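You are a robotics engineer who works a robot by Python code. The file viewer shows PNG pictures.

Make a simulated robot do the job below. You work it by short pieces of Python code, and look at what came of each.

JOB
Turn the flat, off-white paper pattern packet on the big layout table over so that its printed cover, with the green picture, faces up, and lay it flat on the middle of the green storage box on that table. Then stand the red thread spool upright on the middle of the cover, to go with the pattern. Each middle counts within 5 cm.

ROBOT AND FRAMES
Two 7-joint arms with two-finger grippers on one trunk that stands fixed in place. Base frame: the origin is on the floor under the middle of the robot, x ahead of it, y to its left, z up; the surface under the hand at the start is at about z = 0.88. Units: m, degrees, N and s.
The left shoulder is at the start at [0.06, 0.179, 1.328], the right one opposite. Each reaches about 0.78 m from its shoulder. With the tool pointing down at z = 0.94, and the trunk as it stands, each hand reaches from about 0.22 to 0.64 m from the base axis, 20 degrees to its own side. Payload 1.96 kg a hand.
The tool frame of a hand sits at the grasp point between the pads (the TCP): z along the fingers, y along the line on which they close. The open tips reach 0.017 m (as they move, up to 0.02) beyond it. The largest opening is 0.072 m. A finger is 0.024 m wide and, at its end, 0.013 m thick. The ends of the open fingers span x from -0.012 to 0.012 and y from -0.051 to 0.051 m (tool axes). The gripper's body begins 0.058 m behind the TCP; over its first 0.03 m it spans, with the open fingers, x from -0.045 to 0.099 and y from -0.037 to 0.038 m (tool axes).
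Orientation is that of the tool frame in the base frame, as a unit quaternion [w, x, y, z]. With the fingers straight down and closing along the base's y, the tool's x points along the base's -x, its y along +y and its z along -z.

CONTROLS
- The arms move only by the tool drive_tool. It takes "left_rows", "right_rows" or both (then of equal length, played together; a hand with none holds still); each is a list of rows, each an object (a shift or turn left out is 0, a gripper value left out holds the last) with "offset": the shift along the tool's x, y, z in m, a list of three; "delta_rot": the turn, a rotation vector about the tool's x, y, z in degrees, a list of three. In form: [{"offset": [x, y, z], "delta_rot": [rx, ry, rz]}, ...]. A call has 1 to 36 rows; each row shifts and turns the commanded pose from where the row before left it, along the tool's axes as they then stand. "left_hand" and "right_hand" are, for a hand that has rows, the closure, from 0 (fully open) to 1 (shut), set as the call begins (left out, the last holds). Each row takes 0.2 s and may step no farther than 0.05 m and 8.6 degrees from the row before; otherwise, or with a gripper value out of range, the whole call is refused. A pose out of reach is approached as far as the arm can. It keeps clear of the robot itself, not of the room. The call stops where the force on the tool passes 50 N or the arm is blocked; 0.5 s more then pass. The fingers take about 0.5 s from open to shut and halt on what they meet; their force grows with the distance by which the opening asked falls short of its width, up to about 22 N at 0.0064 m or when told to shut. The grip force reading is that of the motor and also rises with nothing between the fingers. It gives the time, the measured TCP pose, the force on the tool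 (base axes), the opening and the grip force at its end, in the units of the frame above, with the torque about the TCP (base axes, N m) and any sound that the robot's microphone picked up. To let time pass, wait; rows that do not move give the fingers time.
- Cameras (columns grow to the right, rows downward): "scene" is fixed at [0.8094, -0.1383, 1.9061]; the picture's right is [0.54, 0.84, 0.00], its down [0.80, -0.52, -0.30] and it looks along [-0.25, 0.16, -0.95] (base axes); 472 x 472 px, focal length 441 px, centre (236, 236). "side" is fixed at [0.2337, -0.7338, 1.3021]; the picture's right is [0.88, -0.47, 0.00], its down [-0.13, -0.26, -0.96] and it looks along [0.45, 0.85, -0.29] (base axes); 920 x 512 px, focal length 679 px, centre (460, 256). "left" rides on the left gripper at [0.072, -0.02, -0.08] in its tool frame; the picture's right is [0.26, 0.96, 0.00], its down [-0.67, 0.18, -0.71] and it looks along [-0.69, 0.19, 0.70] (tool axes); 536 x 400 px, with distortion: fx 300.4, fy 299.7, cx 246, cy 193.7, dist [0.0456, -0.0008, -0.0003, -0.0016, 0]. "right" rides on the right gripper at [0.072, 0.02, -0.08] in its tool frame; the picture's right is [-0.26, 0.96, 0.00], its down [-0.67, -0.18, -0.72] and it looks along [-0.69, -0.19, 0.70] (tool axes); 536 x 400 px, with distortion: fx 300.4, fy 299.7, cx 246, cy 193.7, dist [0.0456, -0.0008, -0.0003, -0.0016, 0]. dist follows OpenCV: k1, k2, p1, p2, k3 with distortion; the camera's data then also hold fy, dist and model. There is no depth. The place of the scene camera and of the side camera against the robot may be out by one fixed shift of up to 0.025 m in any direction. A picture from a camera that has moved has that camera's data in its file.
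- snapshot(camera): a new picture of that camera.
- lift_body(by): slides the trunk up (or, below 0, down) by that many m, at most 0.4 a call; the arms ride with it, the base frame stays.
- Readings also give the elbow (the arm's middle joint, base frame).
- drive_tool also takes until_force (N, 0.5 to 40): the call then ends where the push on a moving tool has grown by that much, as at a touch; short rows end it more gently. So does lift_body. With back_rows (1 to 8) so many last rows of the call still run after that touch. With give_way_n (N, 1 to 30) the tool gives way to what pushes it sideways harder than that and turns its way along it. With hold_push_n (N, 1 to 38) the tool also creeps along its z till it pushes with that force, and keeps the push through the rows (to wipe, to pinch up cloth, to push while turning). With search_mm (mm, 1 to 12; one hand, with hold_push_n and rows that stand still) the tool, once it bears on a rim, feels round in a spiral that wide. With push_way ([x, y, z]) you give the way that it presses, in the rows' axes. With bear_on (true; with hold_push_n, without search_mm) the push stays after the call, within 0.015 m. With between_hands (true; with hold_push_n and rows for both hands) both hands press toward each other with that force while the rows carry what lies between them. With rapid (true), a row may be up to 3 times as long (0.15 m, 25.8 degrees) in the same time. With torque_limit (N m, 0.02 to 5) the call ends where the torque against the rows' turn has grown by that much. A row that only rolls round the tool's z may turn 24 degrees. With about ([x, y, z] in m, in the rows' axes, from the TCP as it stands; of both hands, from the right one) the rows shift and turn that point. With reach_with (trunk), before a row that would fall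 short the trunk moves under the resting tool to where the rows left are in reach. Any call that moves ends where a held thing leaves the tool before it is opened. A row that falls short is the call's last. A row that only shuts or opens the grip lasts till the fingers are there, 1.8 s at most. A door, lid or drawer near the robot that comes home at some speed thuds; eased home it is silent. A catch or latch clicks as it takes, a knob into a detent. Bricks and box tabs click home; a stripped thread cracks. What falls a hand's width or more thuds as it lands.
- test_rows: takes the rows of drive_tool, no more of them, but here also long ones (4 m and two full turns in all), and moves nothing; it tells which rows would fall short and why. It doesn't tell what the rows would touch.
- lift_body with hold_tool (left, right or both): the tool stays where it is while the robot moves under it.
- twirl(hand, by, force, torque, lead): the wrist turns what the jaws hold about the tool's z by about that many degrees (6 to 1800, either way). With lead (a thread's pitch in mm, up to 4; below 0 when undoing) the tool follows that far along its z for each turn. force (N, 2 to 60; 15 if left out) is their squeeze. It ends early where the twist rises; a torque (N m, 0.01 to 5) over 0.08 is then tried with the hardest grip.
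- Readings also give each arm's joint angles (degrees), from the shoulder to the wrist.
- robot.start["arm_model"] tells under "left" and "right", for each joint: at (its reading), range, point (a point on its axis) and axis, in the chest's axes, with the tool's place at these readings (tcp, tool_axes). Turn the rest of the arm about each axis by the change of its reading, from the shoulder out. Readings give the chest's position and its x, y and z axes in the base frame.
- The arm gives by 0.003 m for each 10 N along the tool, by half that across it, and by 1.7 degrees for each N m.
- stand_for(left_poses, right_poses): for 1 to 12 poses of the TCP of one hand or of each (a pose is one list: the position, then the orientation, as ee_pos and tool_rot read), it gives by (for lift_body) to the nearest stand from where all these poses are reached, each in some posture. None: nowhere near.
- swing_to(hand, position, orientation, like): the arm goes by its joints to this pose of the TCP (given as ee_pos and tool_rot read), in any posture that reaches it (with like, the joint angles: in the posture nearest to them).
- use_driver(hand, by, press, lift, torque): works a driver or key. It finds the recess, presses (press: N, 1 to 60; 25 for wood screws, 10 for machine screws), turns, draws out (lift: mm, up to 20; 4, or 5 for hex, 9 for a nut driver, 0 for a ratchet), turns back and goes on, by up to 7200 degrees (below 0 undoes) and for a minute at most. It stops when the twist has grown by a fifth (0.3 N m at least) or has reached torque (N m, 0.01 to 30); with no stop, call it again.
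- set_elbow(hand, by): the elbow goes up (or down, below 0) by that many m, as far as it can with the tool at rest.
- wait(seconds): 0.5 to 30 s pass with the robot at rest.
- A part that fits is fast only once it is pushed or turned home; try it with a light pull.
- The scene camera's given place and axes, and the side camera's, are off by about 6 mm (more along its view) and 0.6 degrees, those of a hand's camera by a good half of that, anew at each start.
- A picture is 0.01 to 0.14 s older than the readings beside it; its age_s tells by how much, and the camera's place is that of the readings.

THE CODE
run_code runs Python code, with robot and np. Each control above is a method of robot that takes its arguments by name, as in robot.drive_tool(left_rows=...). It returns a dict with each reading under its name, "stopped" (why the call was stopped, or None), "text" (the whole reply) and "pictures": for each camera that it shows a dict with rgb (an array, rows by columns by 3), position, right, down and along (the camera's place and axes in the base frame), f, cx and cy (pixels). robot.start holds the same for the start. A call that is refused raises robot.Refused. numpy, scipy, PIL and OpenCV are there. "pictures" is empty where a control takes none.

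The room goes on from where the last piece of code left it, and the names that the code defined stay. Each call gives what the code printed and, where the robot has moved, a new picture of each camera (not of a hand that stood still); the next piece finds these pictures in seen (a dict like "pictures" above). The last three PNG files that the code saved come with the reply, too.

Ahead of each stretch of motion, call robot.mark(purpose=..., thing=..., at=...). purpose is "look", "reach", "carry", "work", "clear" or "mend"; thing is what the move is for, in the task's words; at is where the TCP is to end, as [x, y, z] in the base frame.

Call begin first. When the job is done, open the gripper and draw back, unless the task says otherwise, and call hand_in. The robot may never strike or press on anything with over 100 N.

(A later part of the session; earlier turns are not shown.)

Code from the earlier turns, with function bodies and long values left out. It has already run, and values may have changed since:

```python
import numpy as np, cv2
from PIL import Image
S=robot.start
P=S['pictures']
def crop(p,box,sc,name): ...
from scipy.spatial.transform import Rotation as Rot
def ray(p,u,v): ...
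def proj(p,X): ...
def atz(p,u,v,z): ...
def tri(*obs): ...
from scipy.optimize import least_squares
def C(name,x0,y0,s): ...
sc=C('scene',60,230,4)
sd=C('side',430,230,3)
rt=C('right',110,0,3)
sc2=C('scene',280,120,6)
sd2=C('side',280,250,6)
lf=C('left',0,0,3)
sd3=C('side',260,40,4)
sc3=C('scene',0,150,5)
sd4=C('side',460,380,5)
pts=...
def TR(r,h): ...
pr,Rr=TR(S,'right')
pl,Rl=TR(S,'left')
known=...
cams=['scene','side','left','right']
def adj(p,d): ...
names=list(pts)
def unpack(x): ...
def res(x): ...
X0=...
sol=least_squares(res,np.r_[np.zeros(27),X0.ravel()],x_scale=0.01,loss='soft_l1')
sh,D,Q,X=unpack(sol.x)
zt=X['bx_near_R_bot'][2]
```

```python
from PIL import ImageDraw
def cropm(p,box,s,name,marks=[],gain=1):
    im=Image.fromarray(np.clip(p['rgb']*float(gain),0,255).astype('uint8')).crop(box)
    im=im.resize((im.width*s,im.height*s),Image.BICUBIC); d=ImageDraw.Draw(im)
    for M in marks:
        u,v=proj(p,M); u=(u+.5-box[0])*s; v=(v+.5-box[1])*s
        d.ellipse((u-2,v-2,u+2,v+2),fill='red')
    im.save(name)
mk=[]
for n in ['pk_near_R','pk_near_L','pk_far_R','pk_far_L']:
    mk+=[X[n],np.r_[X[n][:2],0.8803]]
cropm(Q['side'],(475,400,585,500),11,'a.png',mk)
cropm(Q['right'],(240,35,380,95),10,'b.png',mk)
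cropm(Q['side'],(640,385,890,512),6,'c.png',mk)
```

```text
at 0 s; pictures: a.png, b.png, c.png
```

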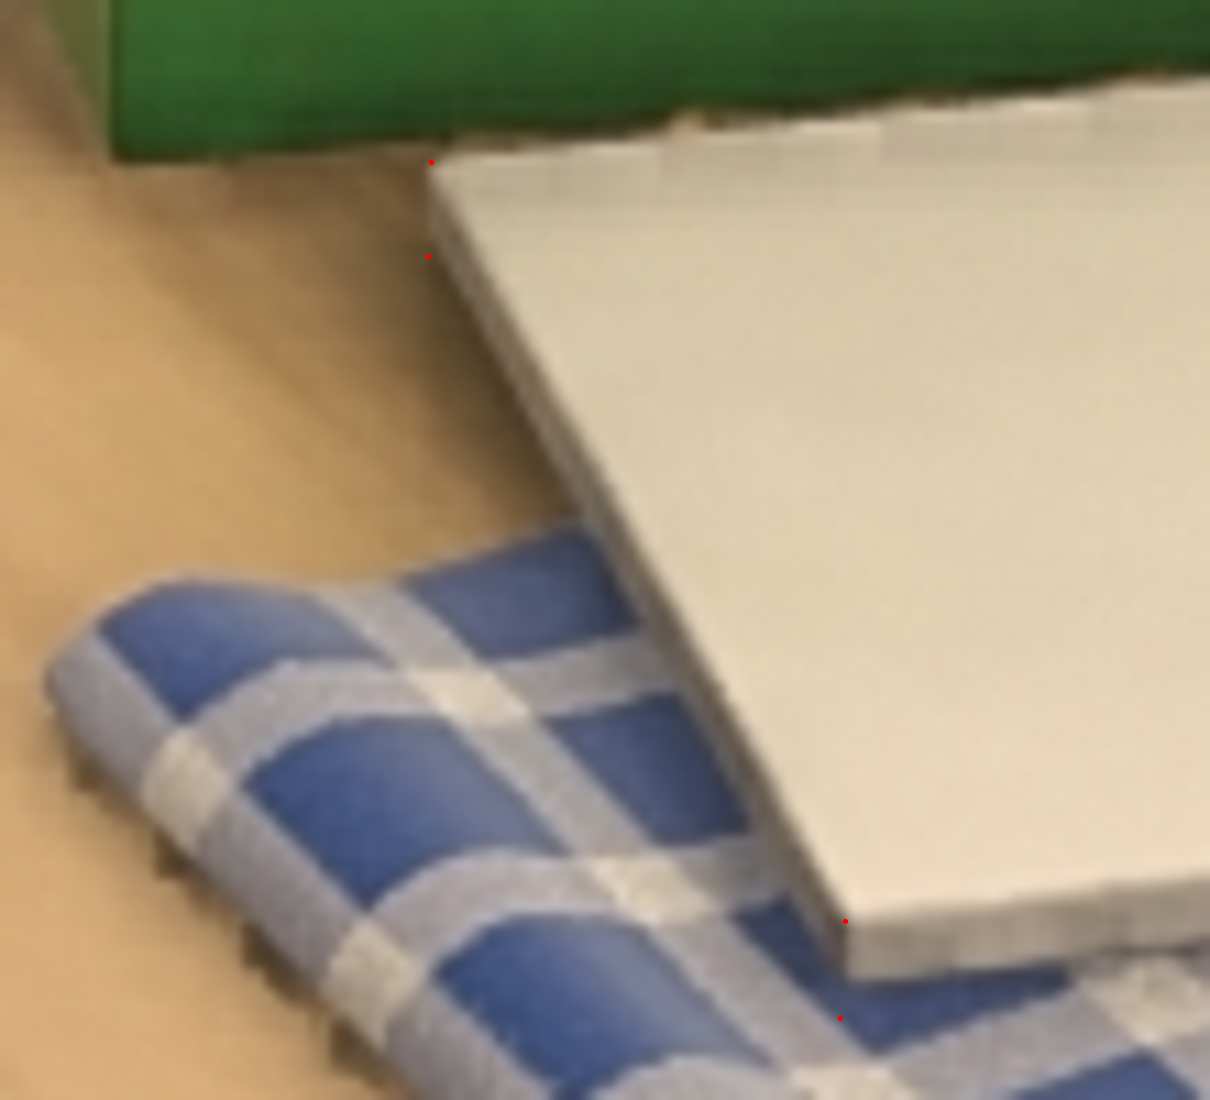

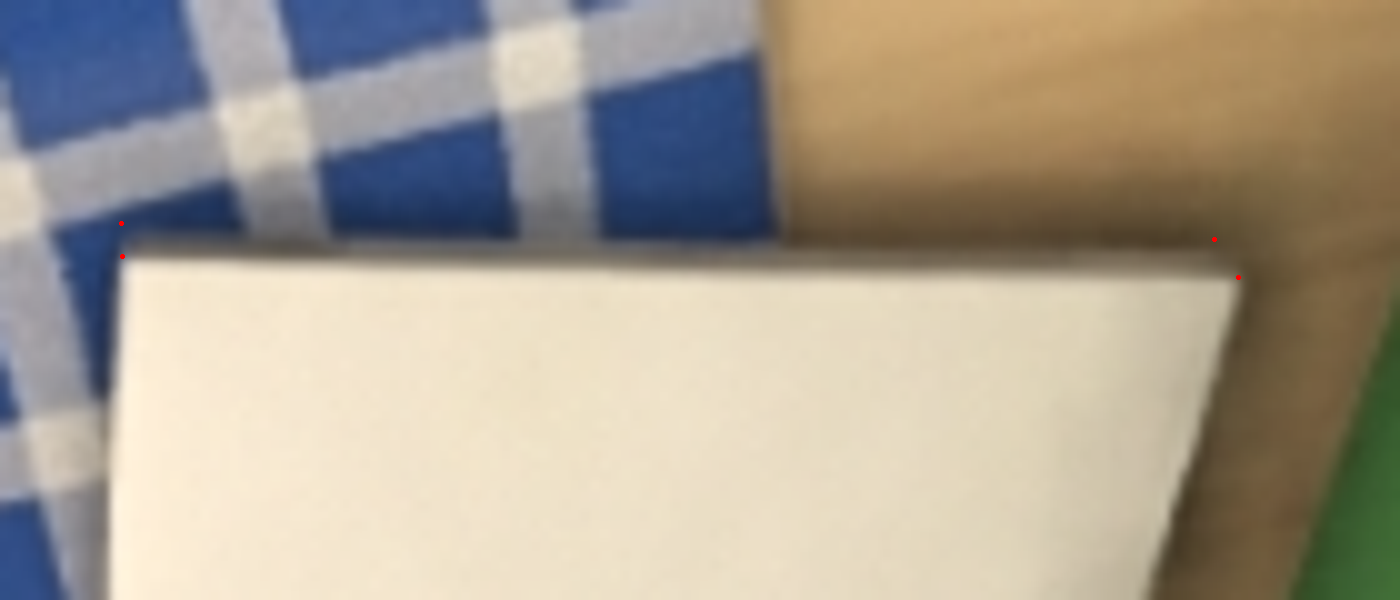

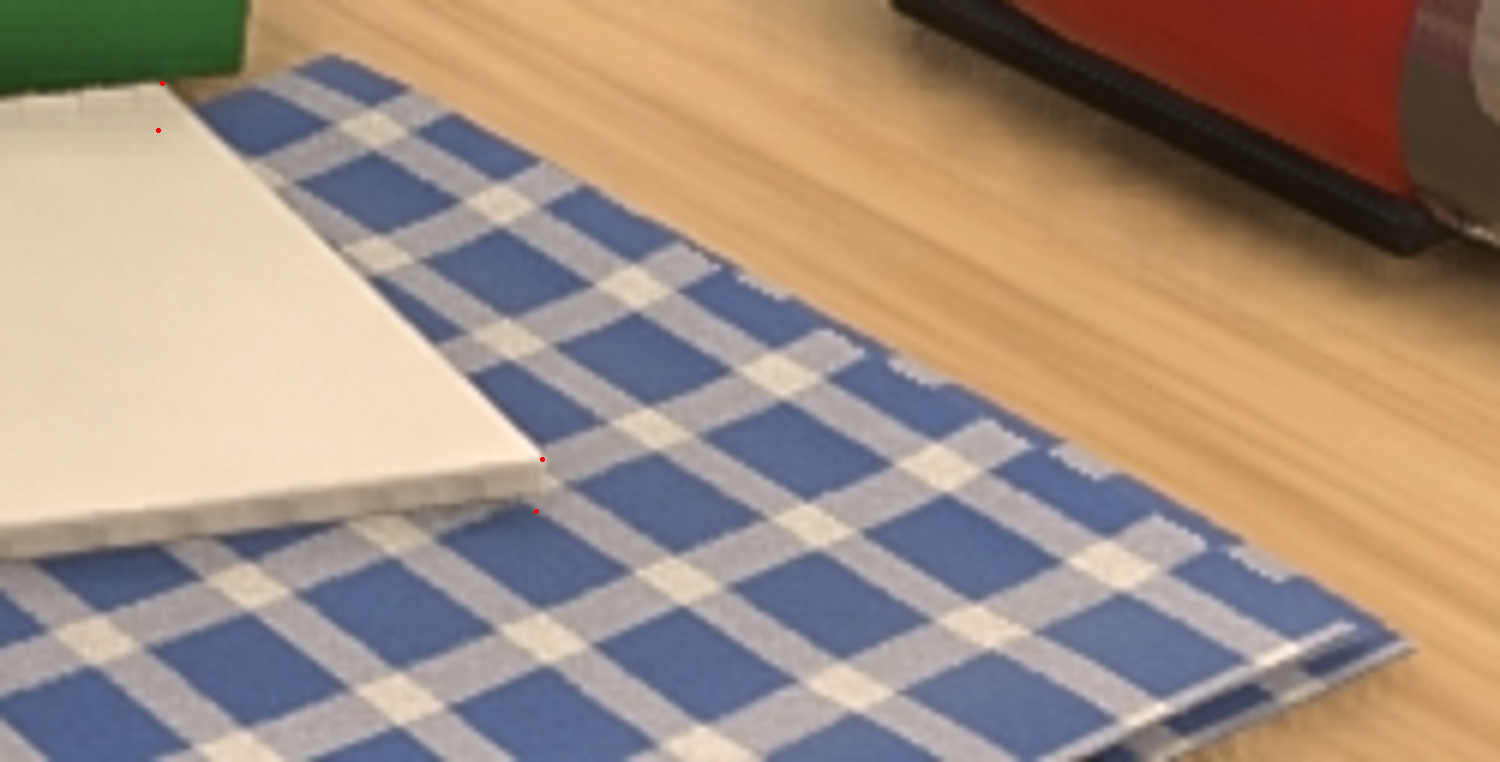

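```python
from scipy.spatial.transform import Slerp, RotationSpline
from scipy.interpolate import PchipInterpolator
def ori(head,pitch,roll=0):
    # heading about base z, pitch below the horizontal, roll about the tool's z (0: camera underneath)
    R0=np.array([[0,0,1],[0,1,0],[-1,0,0]],float)
    return Rot.from_euler('z',head,degrees=True).as_matrix()@Rot.from_euler('y',pitch,degrees=True).as_matrix()@R0@Rot.from_euler('z',roll,degrees=True).as_matrix()
def quat(R):
    q=Rot.from_matrix(R).as_quat(); return [float(q[3]),float(q[0]),float(q[1]),float(q[2])]
def torows(p,R,poses):
    rows=[]
    for p1,R1 in poses:
        rows.append({'offset':[float(a) for a in R.T@(np.array(p1)-p)],'delta_rot':[float(a) for a in Rot.from_matrix(R.T@R1).as_rotvec(degrees=True)]})
        p,R=np.array(p1),R1
    return rows
def path(p,R,wps,step=0.035,ang=7.5,ease=True):
    ps=[np.array(p,float)]+[np.array(w[0],float) for w in wps]; Rs=[R]+[w[1] for w in wps]
    t=[0]
    for i in range(1,len(ps)):
        t.append(t[-1]+max(np.linalg.norm(ps[i]-ps[i-1])/step,np.degrees(Rot.from_matrix(Rs[i-1].T@Rs[i]).magnitude())/ang,1e-3))
    fp=PchipInterpolator(t,np.array(ps)); fr=Slerp(t,Rot.from_matrix(np.array(Rs)))
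    n=int(np.ceil(t[-1]))+(1 if ease else 0)
    w=np.ones(n)
    if ease and n>2: w[0]=.55;w[-1]=.45
    s=np.minimum(np.cumsum(w)/w.sum()*t[-1],t[-1])
    return [(fp(a),fr(a).as_matrix()) for a in s]
AM=S['arm_model']
def fk(h,q,chest=np.array(S['chest position'])):
    m=AM[h]; R=np.eye(3); t=np.zeros(3); J=[]
    for i in range(7):
        a=np.array(m['axis'][i]); c=np.array(m['point'][i])
        J.append(R@c+t+chest)
        Ri=Rot.from_rotvec(a/np.linalg.norm(a)*np.radians(q[i]-m['at'][i])).as_matrix()
        t=R@(c-Ri@c)+t; R=R@Ri
    return R@np.array(m['tcp'])+t+chest,R@np.array(m['tool_axes']).T,J
def ik(h,p,R,q0,chest=np.array(S['chest position'])):
    lo,hi=np.array(AM[h]['range']).T
    def f(q):
        a,B,_=fk(h,q,chest); return np.r_[(a-p)*1000,Rot.from_matrix(R.T@B).as_rotvec(degrees=True)*3,(q-q0)*0.02]
    s=least_squares(f,np.clip(q0,lo+.1,hi-.1),bounds=(lo,hi)); return s.x,np.linalg.norm(s.fun[:6])
for e in (2,10,20,30,40,50):
    q=np.array(AM['left']['at']);q[3]=e;_,_,J=fk('left',q);print(e,np.linalg.norm(J[5]-J[1]))
for uv in [(483,262),(400,180),(562,180),(483,85)]:
    c,u,v=sd3(*uv);o,d=ray(Q[c],u,v)
    for yy in (0.008,0.022):
        Xc=o+d*((pr[1]+yy)-o[1])/d[1]; print('cam',Rr.T@(Xc-pr),end=' ')
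    print()
pk=np.array([X[n] for n in['pk_near_R','pk_near_L','pk_far_L','pk_far_R']]); bx=np.array([X[n] for n in['bx_near_R','bx_near_L','bx_far_L','bx_far_R']])
def rect(c):
    u=(c[2]+c[3]-c[0]-c[1])/2; w=(c[1]+c[2]-c[0]-c[3])/2
    return c.mean(0),(c[0]+c[1])/2,np.degrees(np.arctan2(u[1],u[0])),np.linalg.norm(u),np.linalg.norm(w)
print(rect(pk));print(rect(bx))
q=np.array(S['right_joint angles'])
for nm,p,R in [('touch',[.665,-.219,.911],ori(-16,55)),('drag',[.469,-.186,.907],ori(-16,55)),('mid',[.39,-.165,.95],ori(-16,28,45)),('pre',[.365,-.156,.885],ori(-16,0,90)),('pinch',[.413,-.17,.885],ori(-16,0,90)),('half',[.43,-.15,1.08],ori(-16,0,0)),('place',[.60,.013,1.025],ori(-17,0,-90))]:
    q,e=ik('right',np.array(p),R,q); print(nm,q.round(),round(e,2),R[:,0].round(2),fk('right',q)[2][3])
q=np.array(S['right_joint angles'])
for nm,p,R in [('touch',[.665,-.219,.911],ori(-16,55)),('drag',[.469,-.186,.907],ori(-16,55)),('mid',[.39,-.165,.95],ori(-16,28,-45)),('pre',[.365,-.156,.885],ori(-16,0,-90)),('pinch',[.413,-.17,.885],ori(-16,0,-90)),('half',[.43,-.15,1.08],ori(-16,0,0)),('place',[.60,.013,1.025],ori(-17,0,90))]:
    q,e=ik('right',np.array(p),R,q); print(nm,q.round(),round(e,2),R[:,0].round(2),fk('right',q)[2][3])
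for sgn in (1,-1):
    W=[([.665,-.219,.911],ori(-16,55)),([.469,-.186,.907],ori(-16,55)),([.39,-.165,.95],ori(-16,28,45*sgn)),([.365,-.156,.885],ori(-16,0,90*sgn)),([.413,-.17,.885],ori(-16,0,90*sgn)),([.43,-.15,1.08],ori(-16,0,0)),([.60,.013,1.025],ori(-17,0,-90*sgn))]
    print(robot.test_rows(right_rows=torows(pr,Rr,W))['text'])
for a in (30,35,40,45):
    print(a,robot.stand_for(left_poses=[[.5646,.279,.915]+quat(ori(5,a)),[.748,-.032,1.06]+quat(ori(-17,a))])['text'])
```

```text
2 0.5841422820931341
10 0.5868348448965267
20 0.5862013308176096
30 0.5811304189595832
40 0.5716613377062927
50 0.5578674011540375
cam [ 0.086   0.0083 -0.0741] cam [ 0.0806  0.0223 -0.0731] 
cam [ 0.1023  0.0084 -0.0897] cam [ 0.0973  0.0224 -0.0892] 
cam [ 0.0691  0.0083 -0.0893] cam [ 0.0632  0.0223 -0.0887] 
cam [ 0.085   0.0084 -0.1071] cam [ 0.0795  0.0224 -0.107 ] 
(array([ 0.6884, -0.226 ,  0.8911]), array([ 0.5927, -0.1984,  0.8912]), np.float64(-16.130823330823155), np.float64(0.1991779252953304), np.float64(0.13911685900452503))
(array([ 0.748 , -0.0321,  1.0186]), array([0.6245, 0.0062, 1.0186]), np.float64(-17.210209924822905), np.float64(0.258700978262026), np.float64(0.21933892884730954))
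touch [ -9.  96. -23.  45.  28.   9.   8.] 0.03 [-0.79  0.23 -0.57] [ 0.3244 -0.1494  1.2687]
drag [-15.  74.  -9. 107.  15. -32.  15.] 0.02 [-0.79  0.23 -0.57] [ 0.3212 -0.1153  1.3702]
mid [-10.  80.   5. 123.  26. -85.  51.] 0.01 [-0.12  0.77 -0.62] [ 0.3272 -0.1278  1.3379]
pre [ -11.  115.    8.   89.   26. -115.   94.] 0.02 [ 0.28  0.96 -0.  ] [ 0.2855 -0.1293  1.1822]
pinch [  -9.  112.    5.   85.   25. -107.   93.] 0.0 [ 0.28  0.96 -0.  ] [ 0.2936 -0.1364  1.1934]
half [-32.  70.  -6. 128.  46. -98.  16.] 0.02 [ 0.  0. -1.] [ 0.2874 -0.0417  1.3875]
place [ -40.   90.   -7.   65.   61.  -71. -108.] 0.04 [-0.29 -0.96 -0.  ] [ 0.2709 -0.0098  1.2913]
touch [ -9.  96. -23.  45.  28.   9.   8.] 0.03 [-0.79  0.23 -0.57] [ 0.3244 -0.1494  1.2687]
drag [-15.  74.  -9. 107.  15. -32.  15.] 0.02 [-0.79  0.23 -0.57] [ 0.3212 -0.1153  1.3702]
mid [-44.  83. -14. 123.  41. -69. -14.] 0.01 [-0.51 -0.59 -0.62] [0.2619 0.0043 1.3264]
pre [-50. 115.  -8.  89.  68. -92. -65.] 0.02 [-0.28 -0.96 -0.  ] [ 0.2121 -0.0044  1.1826]
pinch [-46. 115. -14.  85.  65. -86. -66.] 0.0 [-0.28 -0.96 -0.  ] [ 0.2258 -0.0169  1.1833]
half [ -28.   70.   -4.  128.   44. -100.   14.] 0.02 [ 0.  0. -1.] [ 0.2942 -0.0541  1.3887]
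place [-24.  91.  15.  65.  39. -81.  63.] 0.02 [ 0.29  0.96 -0.  ] [ 0.3026 -0.0613  1.2871]
right hand would fall short: row 4 (row 4: the arm would meet the robot's body; short by 0.004 m and 3.0 degrees; another posture of the arm reaches the last pose; with reach_with the robot looks for a place from which the rows are in reach)
right hand would fall short: row 4 (row 4: the arm would meet the robot's body; short by 0.019 m and 15.0 degrees; another posture of the arm reaches the last pose; with reach_with the robot looks for a place from which the rows are in reach)
30 by: -0.2
35 by: None
40 by: None
45 by: None
at 0 s; pictures: scene, side
```

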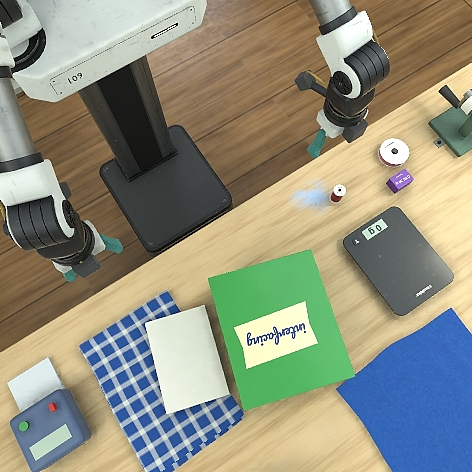

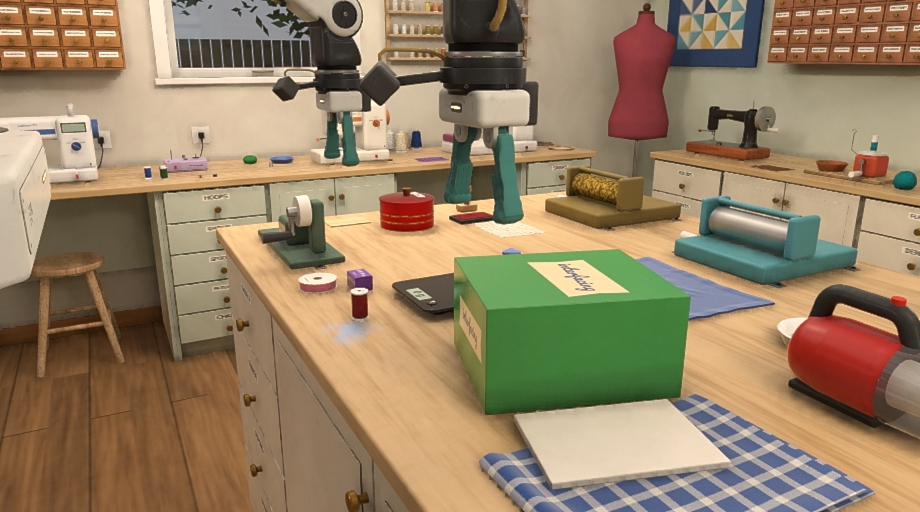

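```python
for sgn in (1,-1):
  for hd,y in ((0,-.21),(-6,-.19)):
    W=[([.665,-.219,.911],ori(-16,55)),([.472,y,.907],ori(hd,55)),([.40,y,.95],ori(hd,28,45*sgn)),([.368,y,.885],ori(hd,0,90*sgn)),([.416,y,.885],ori(hd,0,90*sgn)),([.45,-.17,1.06],ori(-5,0,0)),([.60,.013,1.025],ori(-17,0,-90*sgn)),([.64,.0,1.06],ori(-17,10,-90*sgn))]
    print(sgn,hd,robot.test_rows(right_rows=torows(pr,Rr,W))['text'])
for dz in (0.1,0.15):
  for a in (25,30,35,40,45):
    print(dz,a,robot.test_rows(left_rows=torows(pl,Rl,[([.5646,.279,.915+dz],ori(5,a)),([.6,.2,1.1+dz],ori(0,a)),([.748,-.032,1.063+dz],ori(-17,a))]))['text'])
```

```text
1 0 every row is in reach
1 -6 every row is in reach
-1 0 right hand would fall short: row 4 (row 4: the arm would meet the robot's body; short by 0.007 m and 6.0 degrees; another posture of the arm reaches the last pose; with reach_with the robot looks for a place from which the rows are in reach)
-1 -6 right hand would fall short: row 4, 7 (row 4: the arm would meet the robot's body; short by 0.014 m and 10.0 degrees; another posture of the arm reaches the last pose; with reach_with the robot looks for a place from which the rows are in reach)
0.1 25 every row is in reach
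0.1 30 every row is in reach
0.1 35 every row is in reach
0.1 40 every row is in reach
0.1 45 every row is in reach
0.15 25 every row is in reach
0.15 30 every row is in reach
0.15 35 every row is in reach
0.15 40 every row is in reach
0.15 45 every row is in reach
at 0 s; pictures: scene, side
```

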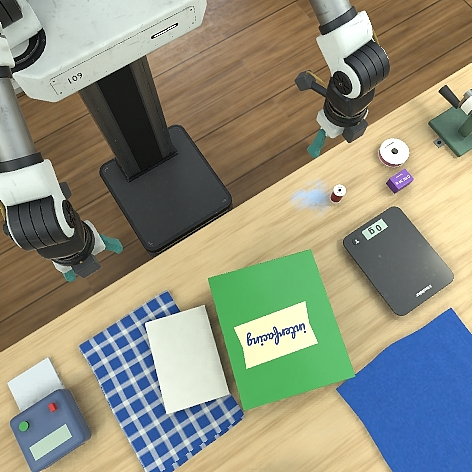

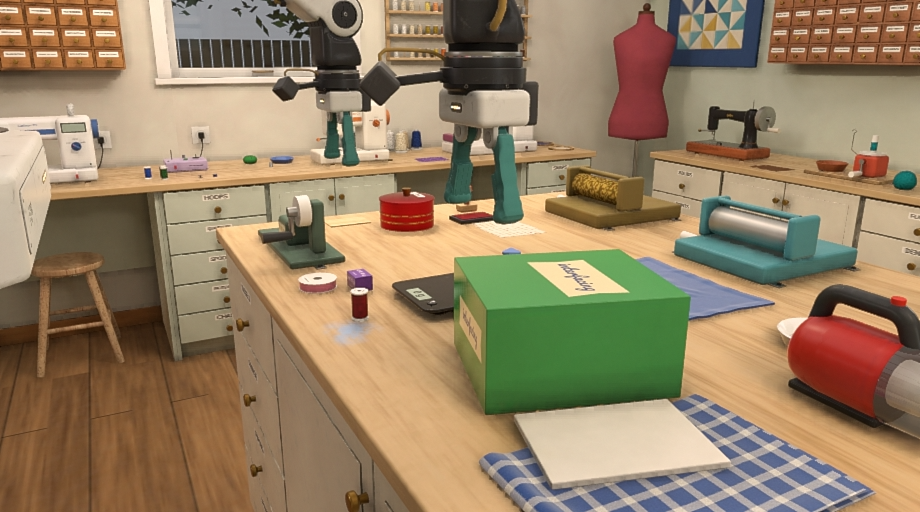

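```python
last=S
def show(r,h):
    p,R=TR(r,h)
    print('t',r['time'],'stop',r['stopped'],'pos',p,'z',R[:,2].round(3),'y',R[:,1].round(3),'F',r[h+'_contact_force'],'T',r[h+'_wrist_torque'],'gap',r[h+'_finger_gap'],r[h+'_grip_force'],'q',r[h+'_joint angles'],'chest',r['chest position'])
def go(h,wps,grip=None,step=0.04,ang=7.5,ease=True,**kw):
    global last
    p,R=TR(last,h); a={h+'_rows':torows(p,R,path(p,R,wps,step,ang,ease))}
    if grip is not None: a[h+'_hand']=grip
    last=robot.drive_tool(**a,**kw); show(last,h); return last
def cal(pics,c):
    i=cams.index(c)
    if i<2:
        d=D[i].copy(); d[:3]+=sh; return adj(pics[c],d)
    A0=np.array([P[c][k] for k in('right','down','along')]).T; A=np.array([pics[c][k] for k in('right','down','along')]).T
    M=A@A0.T; return adj(pics[c],np.r_[M@D[i,:3],M@D[i,3:]])
Rd=ori(-16,55)
robot.mark(purpose='reach',thing='paper pattern packet',at=[.665,-.219,.910])
go('right',[([.645,-.222,.99],ori(-14,59)),([.665,-.219,.922],Rd)],grip=0.3)
r=go('right',[([.665,-.219,.904],Rd)],step=0.002,ease=False,until_force=2.5)
print(r['text'])
```

```text
t 3.2 stop None pos [ 0.6653 -0.2203  0.9229] z [ 0.553 -0.161 -0.818] y [ 0.279  0.96  -0.001] F [-1.1, 0.5, -0.3] T [0.01, 0.03, -0.02] gap 0.0501 0.1 q [-9.4, 91.3, -21.3, 50.8, 28.1, 7.2, 5.2] chest [0.0037, 0.0007, 1.3261]
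t 5.2 stop stopped in row 8 (right hand): the force on the tool changed by as much as was asked; the commanded pose now lies on the row's line, as far along as the tool got pos [ 0.666  -0.2202  0.9132] z [ 0.553 -0.161 -0.818] y [ 0.279  0.96  -0.001] F [-1.3, 0.4, 1.5] T [-0.02, 0.01, -0.02] gap 0.0501 0.0 q [-9.4, 94.2, -22.6, 47.3, 28.4, 8.2, 6.6] chest [0.0036, 0.0007, 1.3261]
time: 5.2
left_ee_pos: [0.5281, 0.2274, 1.1714]
left_tool_rot: [-0.001, 0.0, 1.0, 0.0]
left_contact_force: [0.5, 1.1, 0.0]
left_wrist_torque: [-0.03, 0.0, 0.02]
left_finger_gap: 0.072
left_grip_force: 0.0
left_joint angles: [6.2, 38.6, 0.3, 87.6, -0.2, 53.7, -5.8]
left_elbow: [0.2526, 0.1978, 1.5154]
right_ee_pos: [0.666, -0.2202, 0.9132]
right_tool_rot: [0.299, 0.134, 0.944, -0.043]
right_contact_force: [-1.3, 0.4, 1.5]
right_wrist_torque: [-0.02, 0.01, -0.02]
right_finger_gap: 0.0501
right_grip_force: 0.0
right_joint angles: [-9.4, 94.2, -22.6, 47.3, 28.4, 8.2, 6.6]
right_elbow: [0.3239, -0.1489, 1.2785]
right joints allow a turn about the tool's z of: [190.0, -240.0]
trunk travel left (down, up): [-0.873, 0.117]
chest position: [0.0036, 0.0007, 1.3261]
chest axes: [[1.0, 0.0, -0.0027], [0.0, 1.0, -0.0002], [0.0027, 0.0002, 1.0]]
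stopped in row 8 (right hand): the force on the tool changed by as much as was asked; the commanded pose now lies on the row's line, as far along as the tool got
at 5 s; pictures: scene, right, side
```

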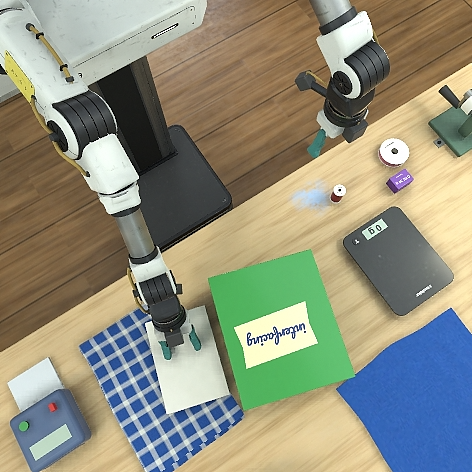

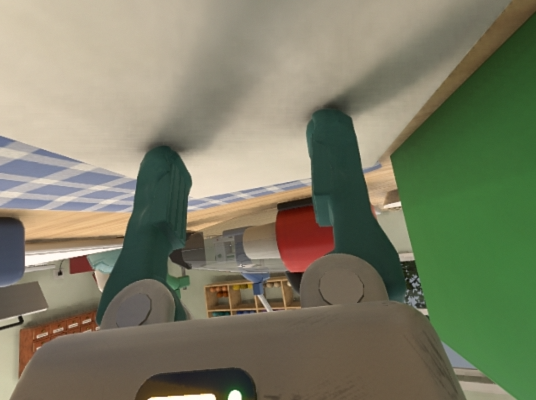

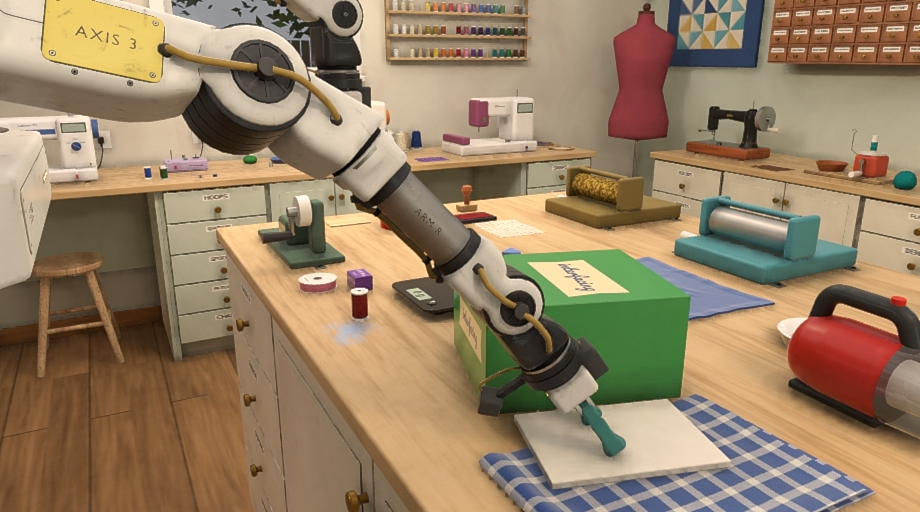

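```python
robot.mark(purpose='work',thing='paper pattern packet',at=[.472,-.205,.910])
p,R=TR(last,'right')
r=go('right',[(p+[-.03,.004,0],ori(-15,55))],step=0.006,hold_push_n=4,push_way=[float(a) for a in R.T@[0,0,-1]])
print(r['text'][-400:])
crop(r['pictures']['side'],(430,330,900,512),3,'b.png')
crop(r['pictures']['scene'],(60,230,380,472),4,'a.png')
```

```text
t 7.0 stop None pos [ 0.6361 -0.2167  0.9127] z [ 0.555 -0.152 -0.818] y [ 0.261  0.965 -0.003] F [1.9, -0.2, 4.1] T [-0.09, -0.04, 0.08] gap 0.0501 0.0 q [-7.8, 86.7, -14.3, 62.0, 25.2, -1.0, 0.8] chest [0.0034, 0.0009, 1.3261]
: [-0.09, -0.04, 0.08]
right_finger_gap: 0.0501
right_grip_force: 0.0
right_joint angles: [-7.8, 86.7, -14.3, 62.0, 25.2, -1.0, 0.8]
right_elbow: [0.329, -0.1487, 1.3094]
right joints allow a turn about the tool's z of: [290.0, -320.0]
trunk travel left (down, up): [-0.873, 0.117]
chest position: [0.0034, 0.0009, 1.3261]
chest axes: [[1.0, 0.0, -0.0025], [0.0, 1.0, -0.0004], [0.0025, 0.0004, 1.0]]
Traceback (most recent call last):
  File "code10", line 6, in <module>
    crop(r['pictures']['side'],(430,330,900,512),3,'b.png')
         ~~~~~~~~~~~~~^^^^^^^^
KeyError: 'side'
at 7 s; pictures: scene, right, side
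```

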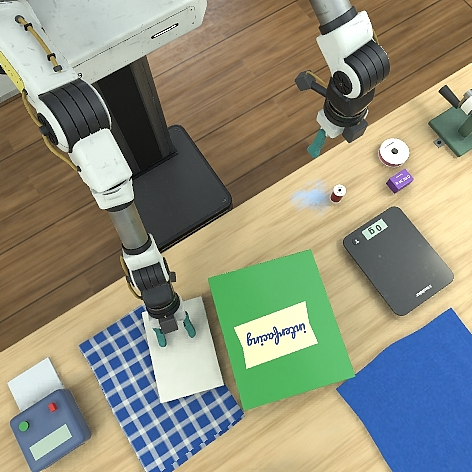

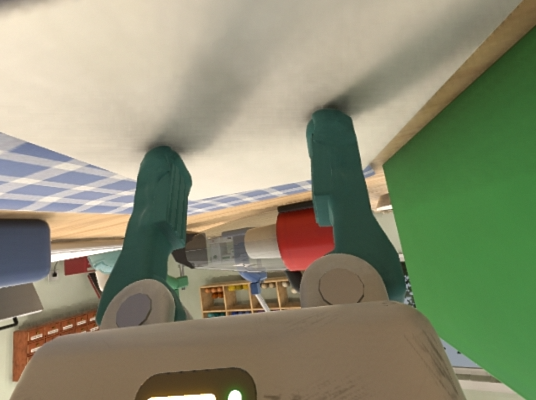

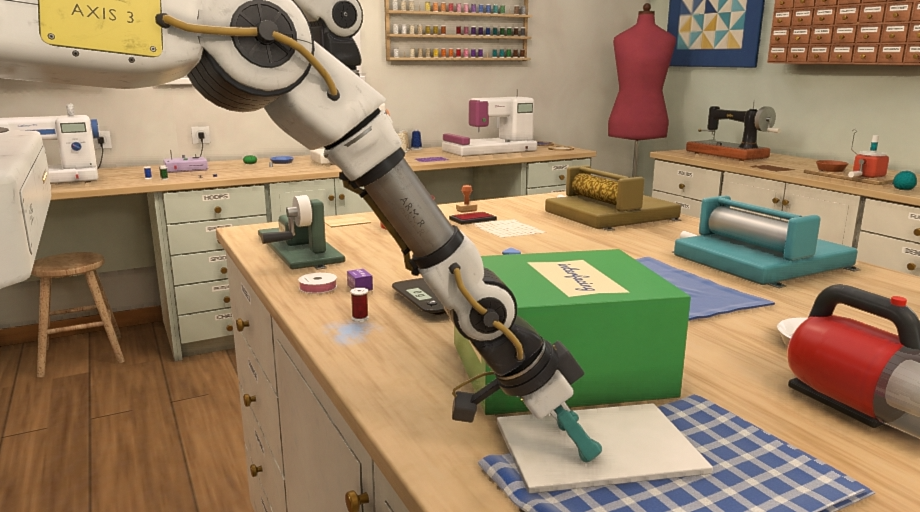

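```python
crop(seen['side'],(460,370,740,512),5,'b.png')
crop(seen['scene'],(60,230,380,472),4,'a.png')
```

```text
at 7 s; pictures: b.png, a.png
```

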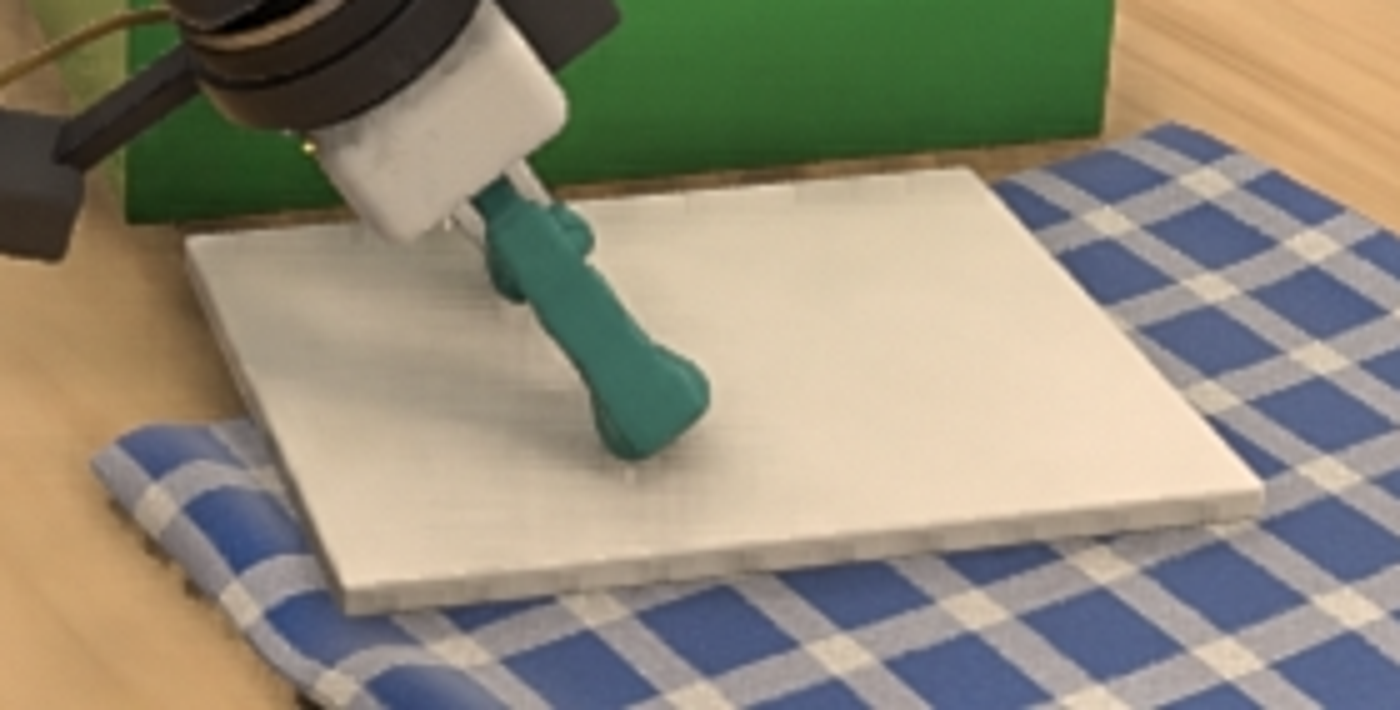

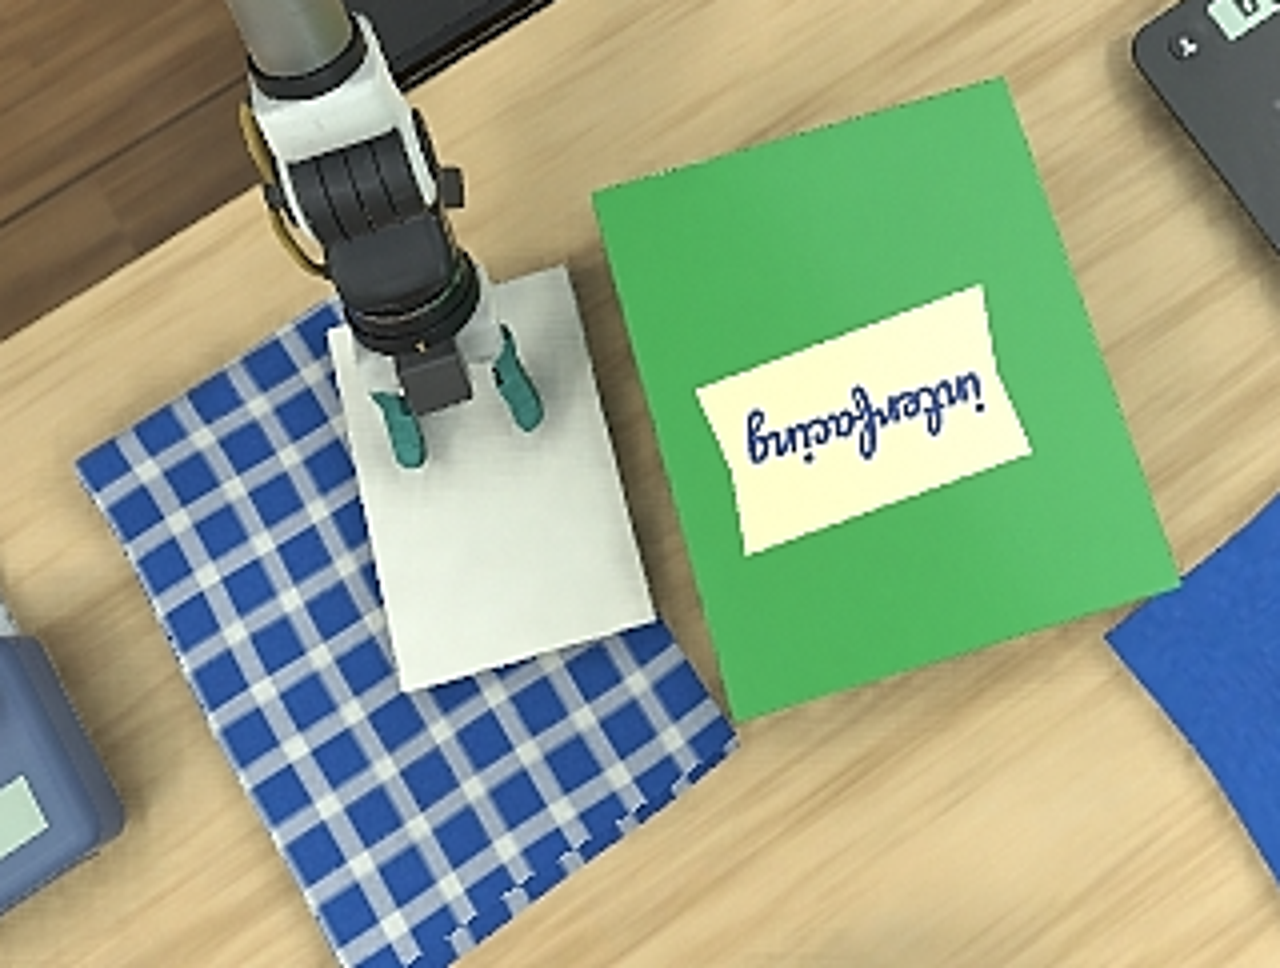

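```python
p,R=TR(last,'right')
r=go('right',[(p+[-.06,.006,0],ori(-10,55))],step=0.007,hold_push_n=4,push_way=[float(a) for a in R.T@[0,0,-1]])
def snap(c): return robot.snapshot(camera=c)['pictures'][c]
crop(snap('side'),(400,370,720,512),4,'b.png')
crop(snap('scene'),(60,230,380,472),4,'a.png')
```

```text
t 9.3 stop None pos [ 0.576  -0.2104  0.9135] z [ 0.561 -0.097 -0.822] y [0.173 0.985 0.002] F [1.9, -0.5, 4.4] T [-0.1, -0.04, 0.05] gap 0.0501 0.1 q [0.4, 77.3, -1.9, 83.4, 13.3, -15.6, -4.2] chest [0.0034, 0.0008, 1.3261]
at 10 s; pictures: scene, right, side, b.png, a.png
```

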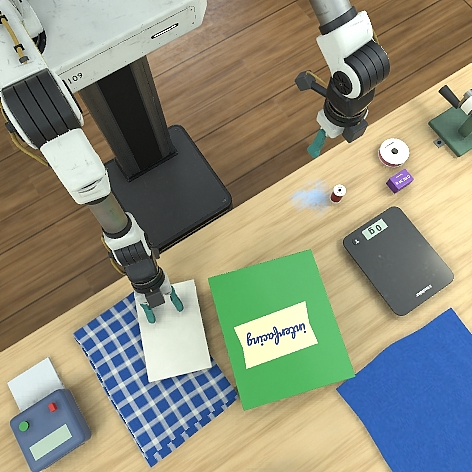

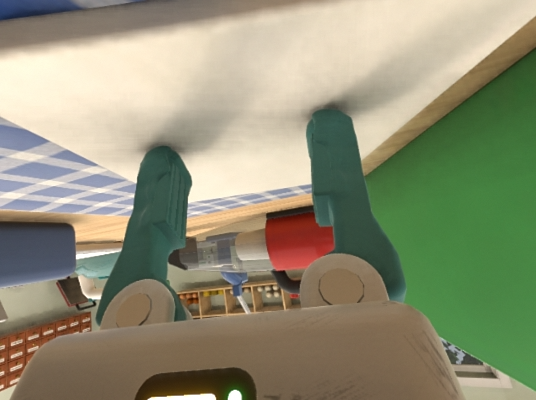

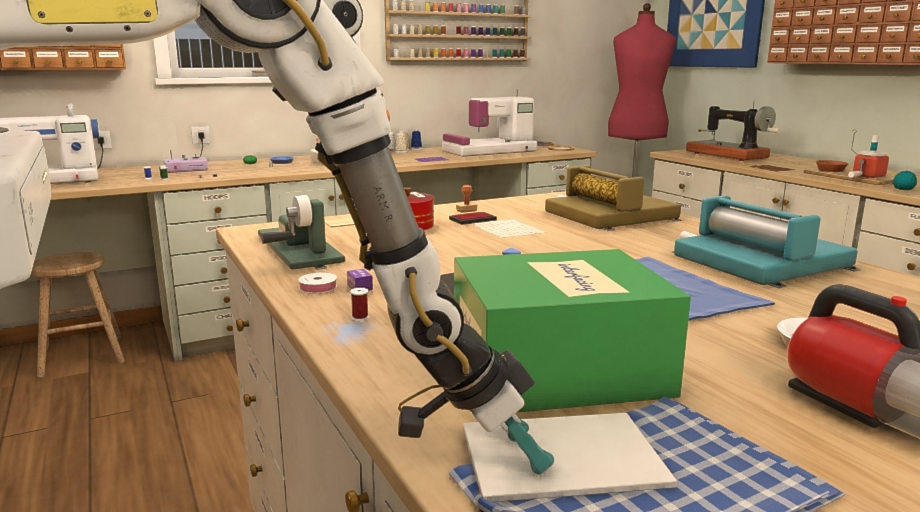

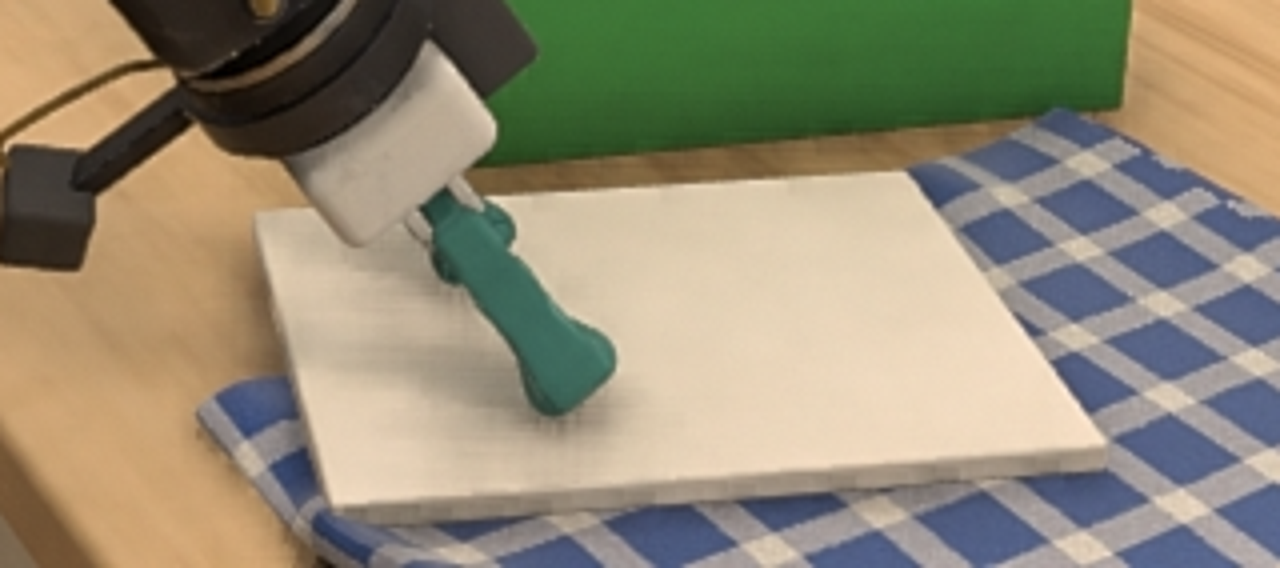

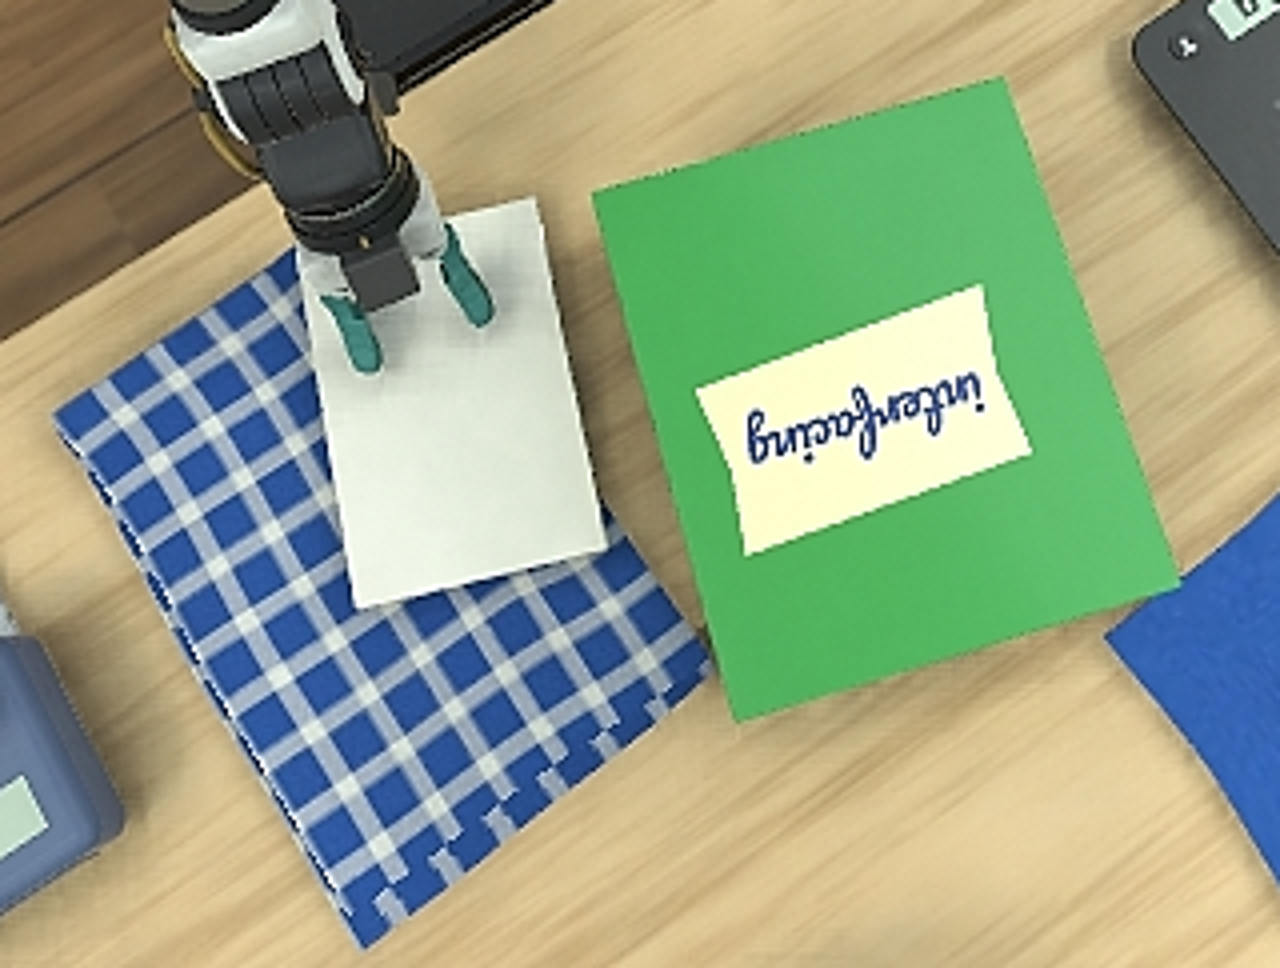

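```python
def A(o,z): c,u,v=o; return atz(Q[c],u,v,z)
s4=C('side',400,370,4)
for n,o in {'nL':[sc(536,198),s4(254,213)],'fL':[sc(608,548),s4(905,171)],'fR':[sc(356,608),s4(1108,444)]}.items():
    print(n,tri(*[(Q[c],u,v) for c,u,v in o]))
print('nR',A(s4(332,505),.893))
print('cloth now',A(sc(53,414),.886),A(sc(366,950),.882),A(s4(1058,108),.883),A(s4(196,412),.887),A(('side',844,493),.881))
print('cloth then',A(sc(75,463),.886),A(sd(1337,790),.881),A(sd(797,492),.883),A(sd4(95,408),.887))
crop(seen['right'],(0,0,536,200),3,'c.png')
crop(seen['side'],(440,440,560,512),10,'b.png')
```

```text
nL (array([ 0.5489, -0.1206,  0.8915]), [0.0003, 0.0003])
fL (array([ 0.7357, -0.1891,  0.8907]), [0.0, 0.0])
fR (array([ 0.6876, -0.3201,  0.8911]), [0.0004, 0.0004])
nR [ 0.5002 -0.2533  0.893 ]
cloth now [ 0.5033 -0.4121  0.886 ] [ 0.8353 -0.4005  0.882 ] [ 0.8164 -0.1701  0.883 ] [ 0.4923 -0.1956  0.887 ] [ 0.8339 -0.404   0.881 ]
cloth then [ 0.5341 -0.4139  0.886 ] [ 0.8621 -0.4184  0.881 ] [ 0.8583 -0.1828  0.883 ] [ 0.5301 -0.192   0.887 ]
at 10 s; pictures: c.png, b.png
```

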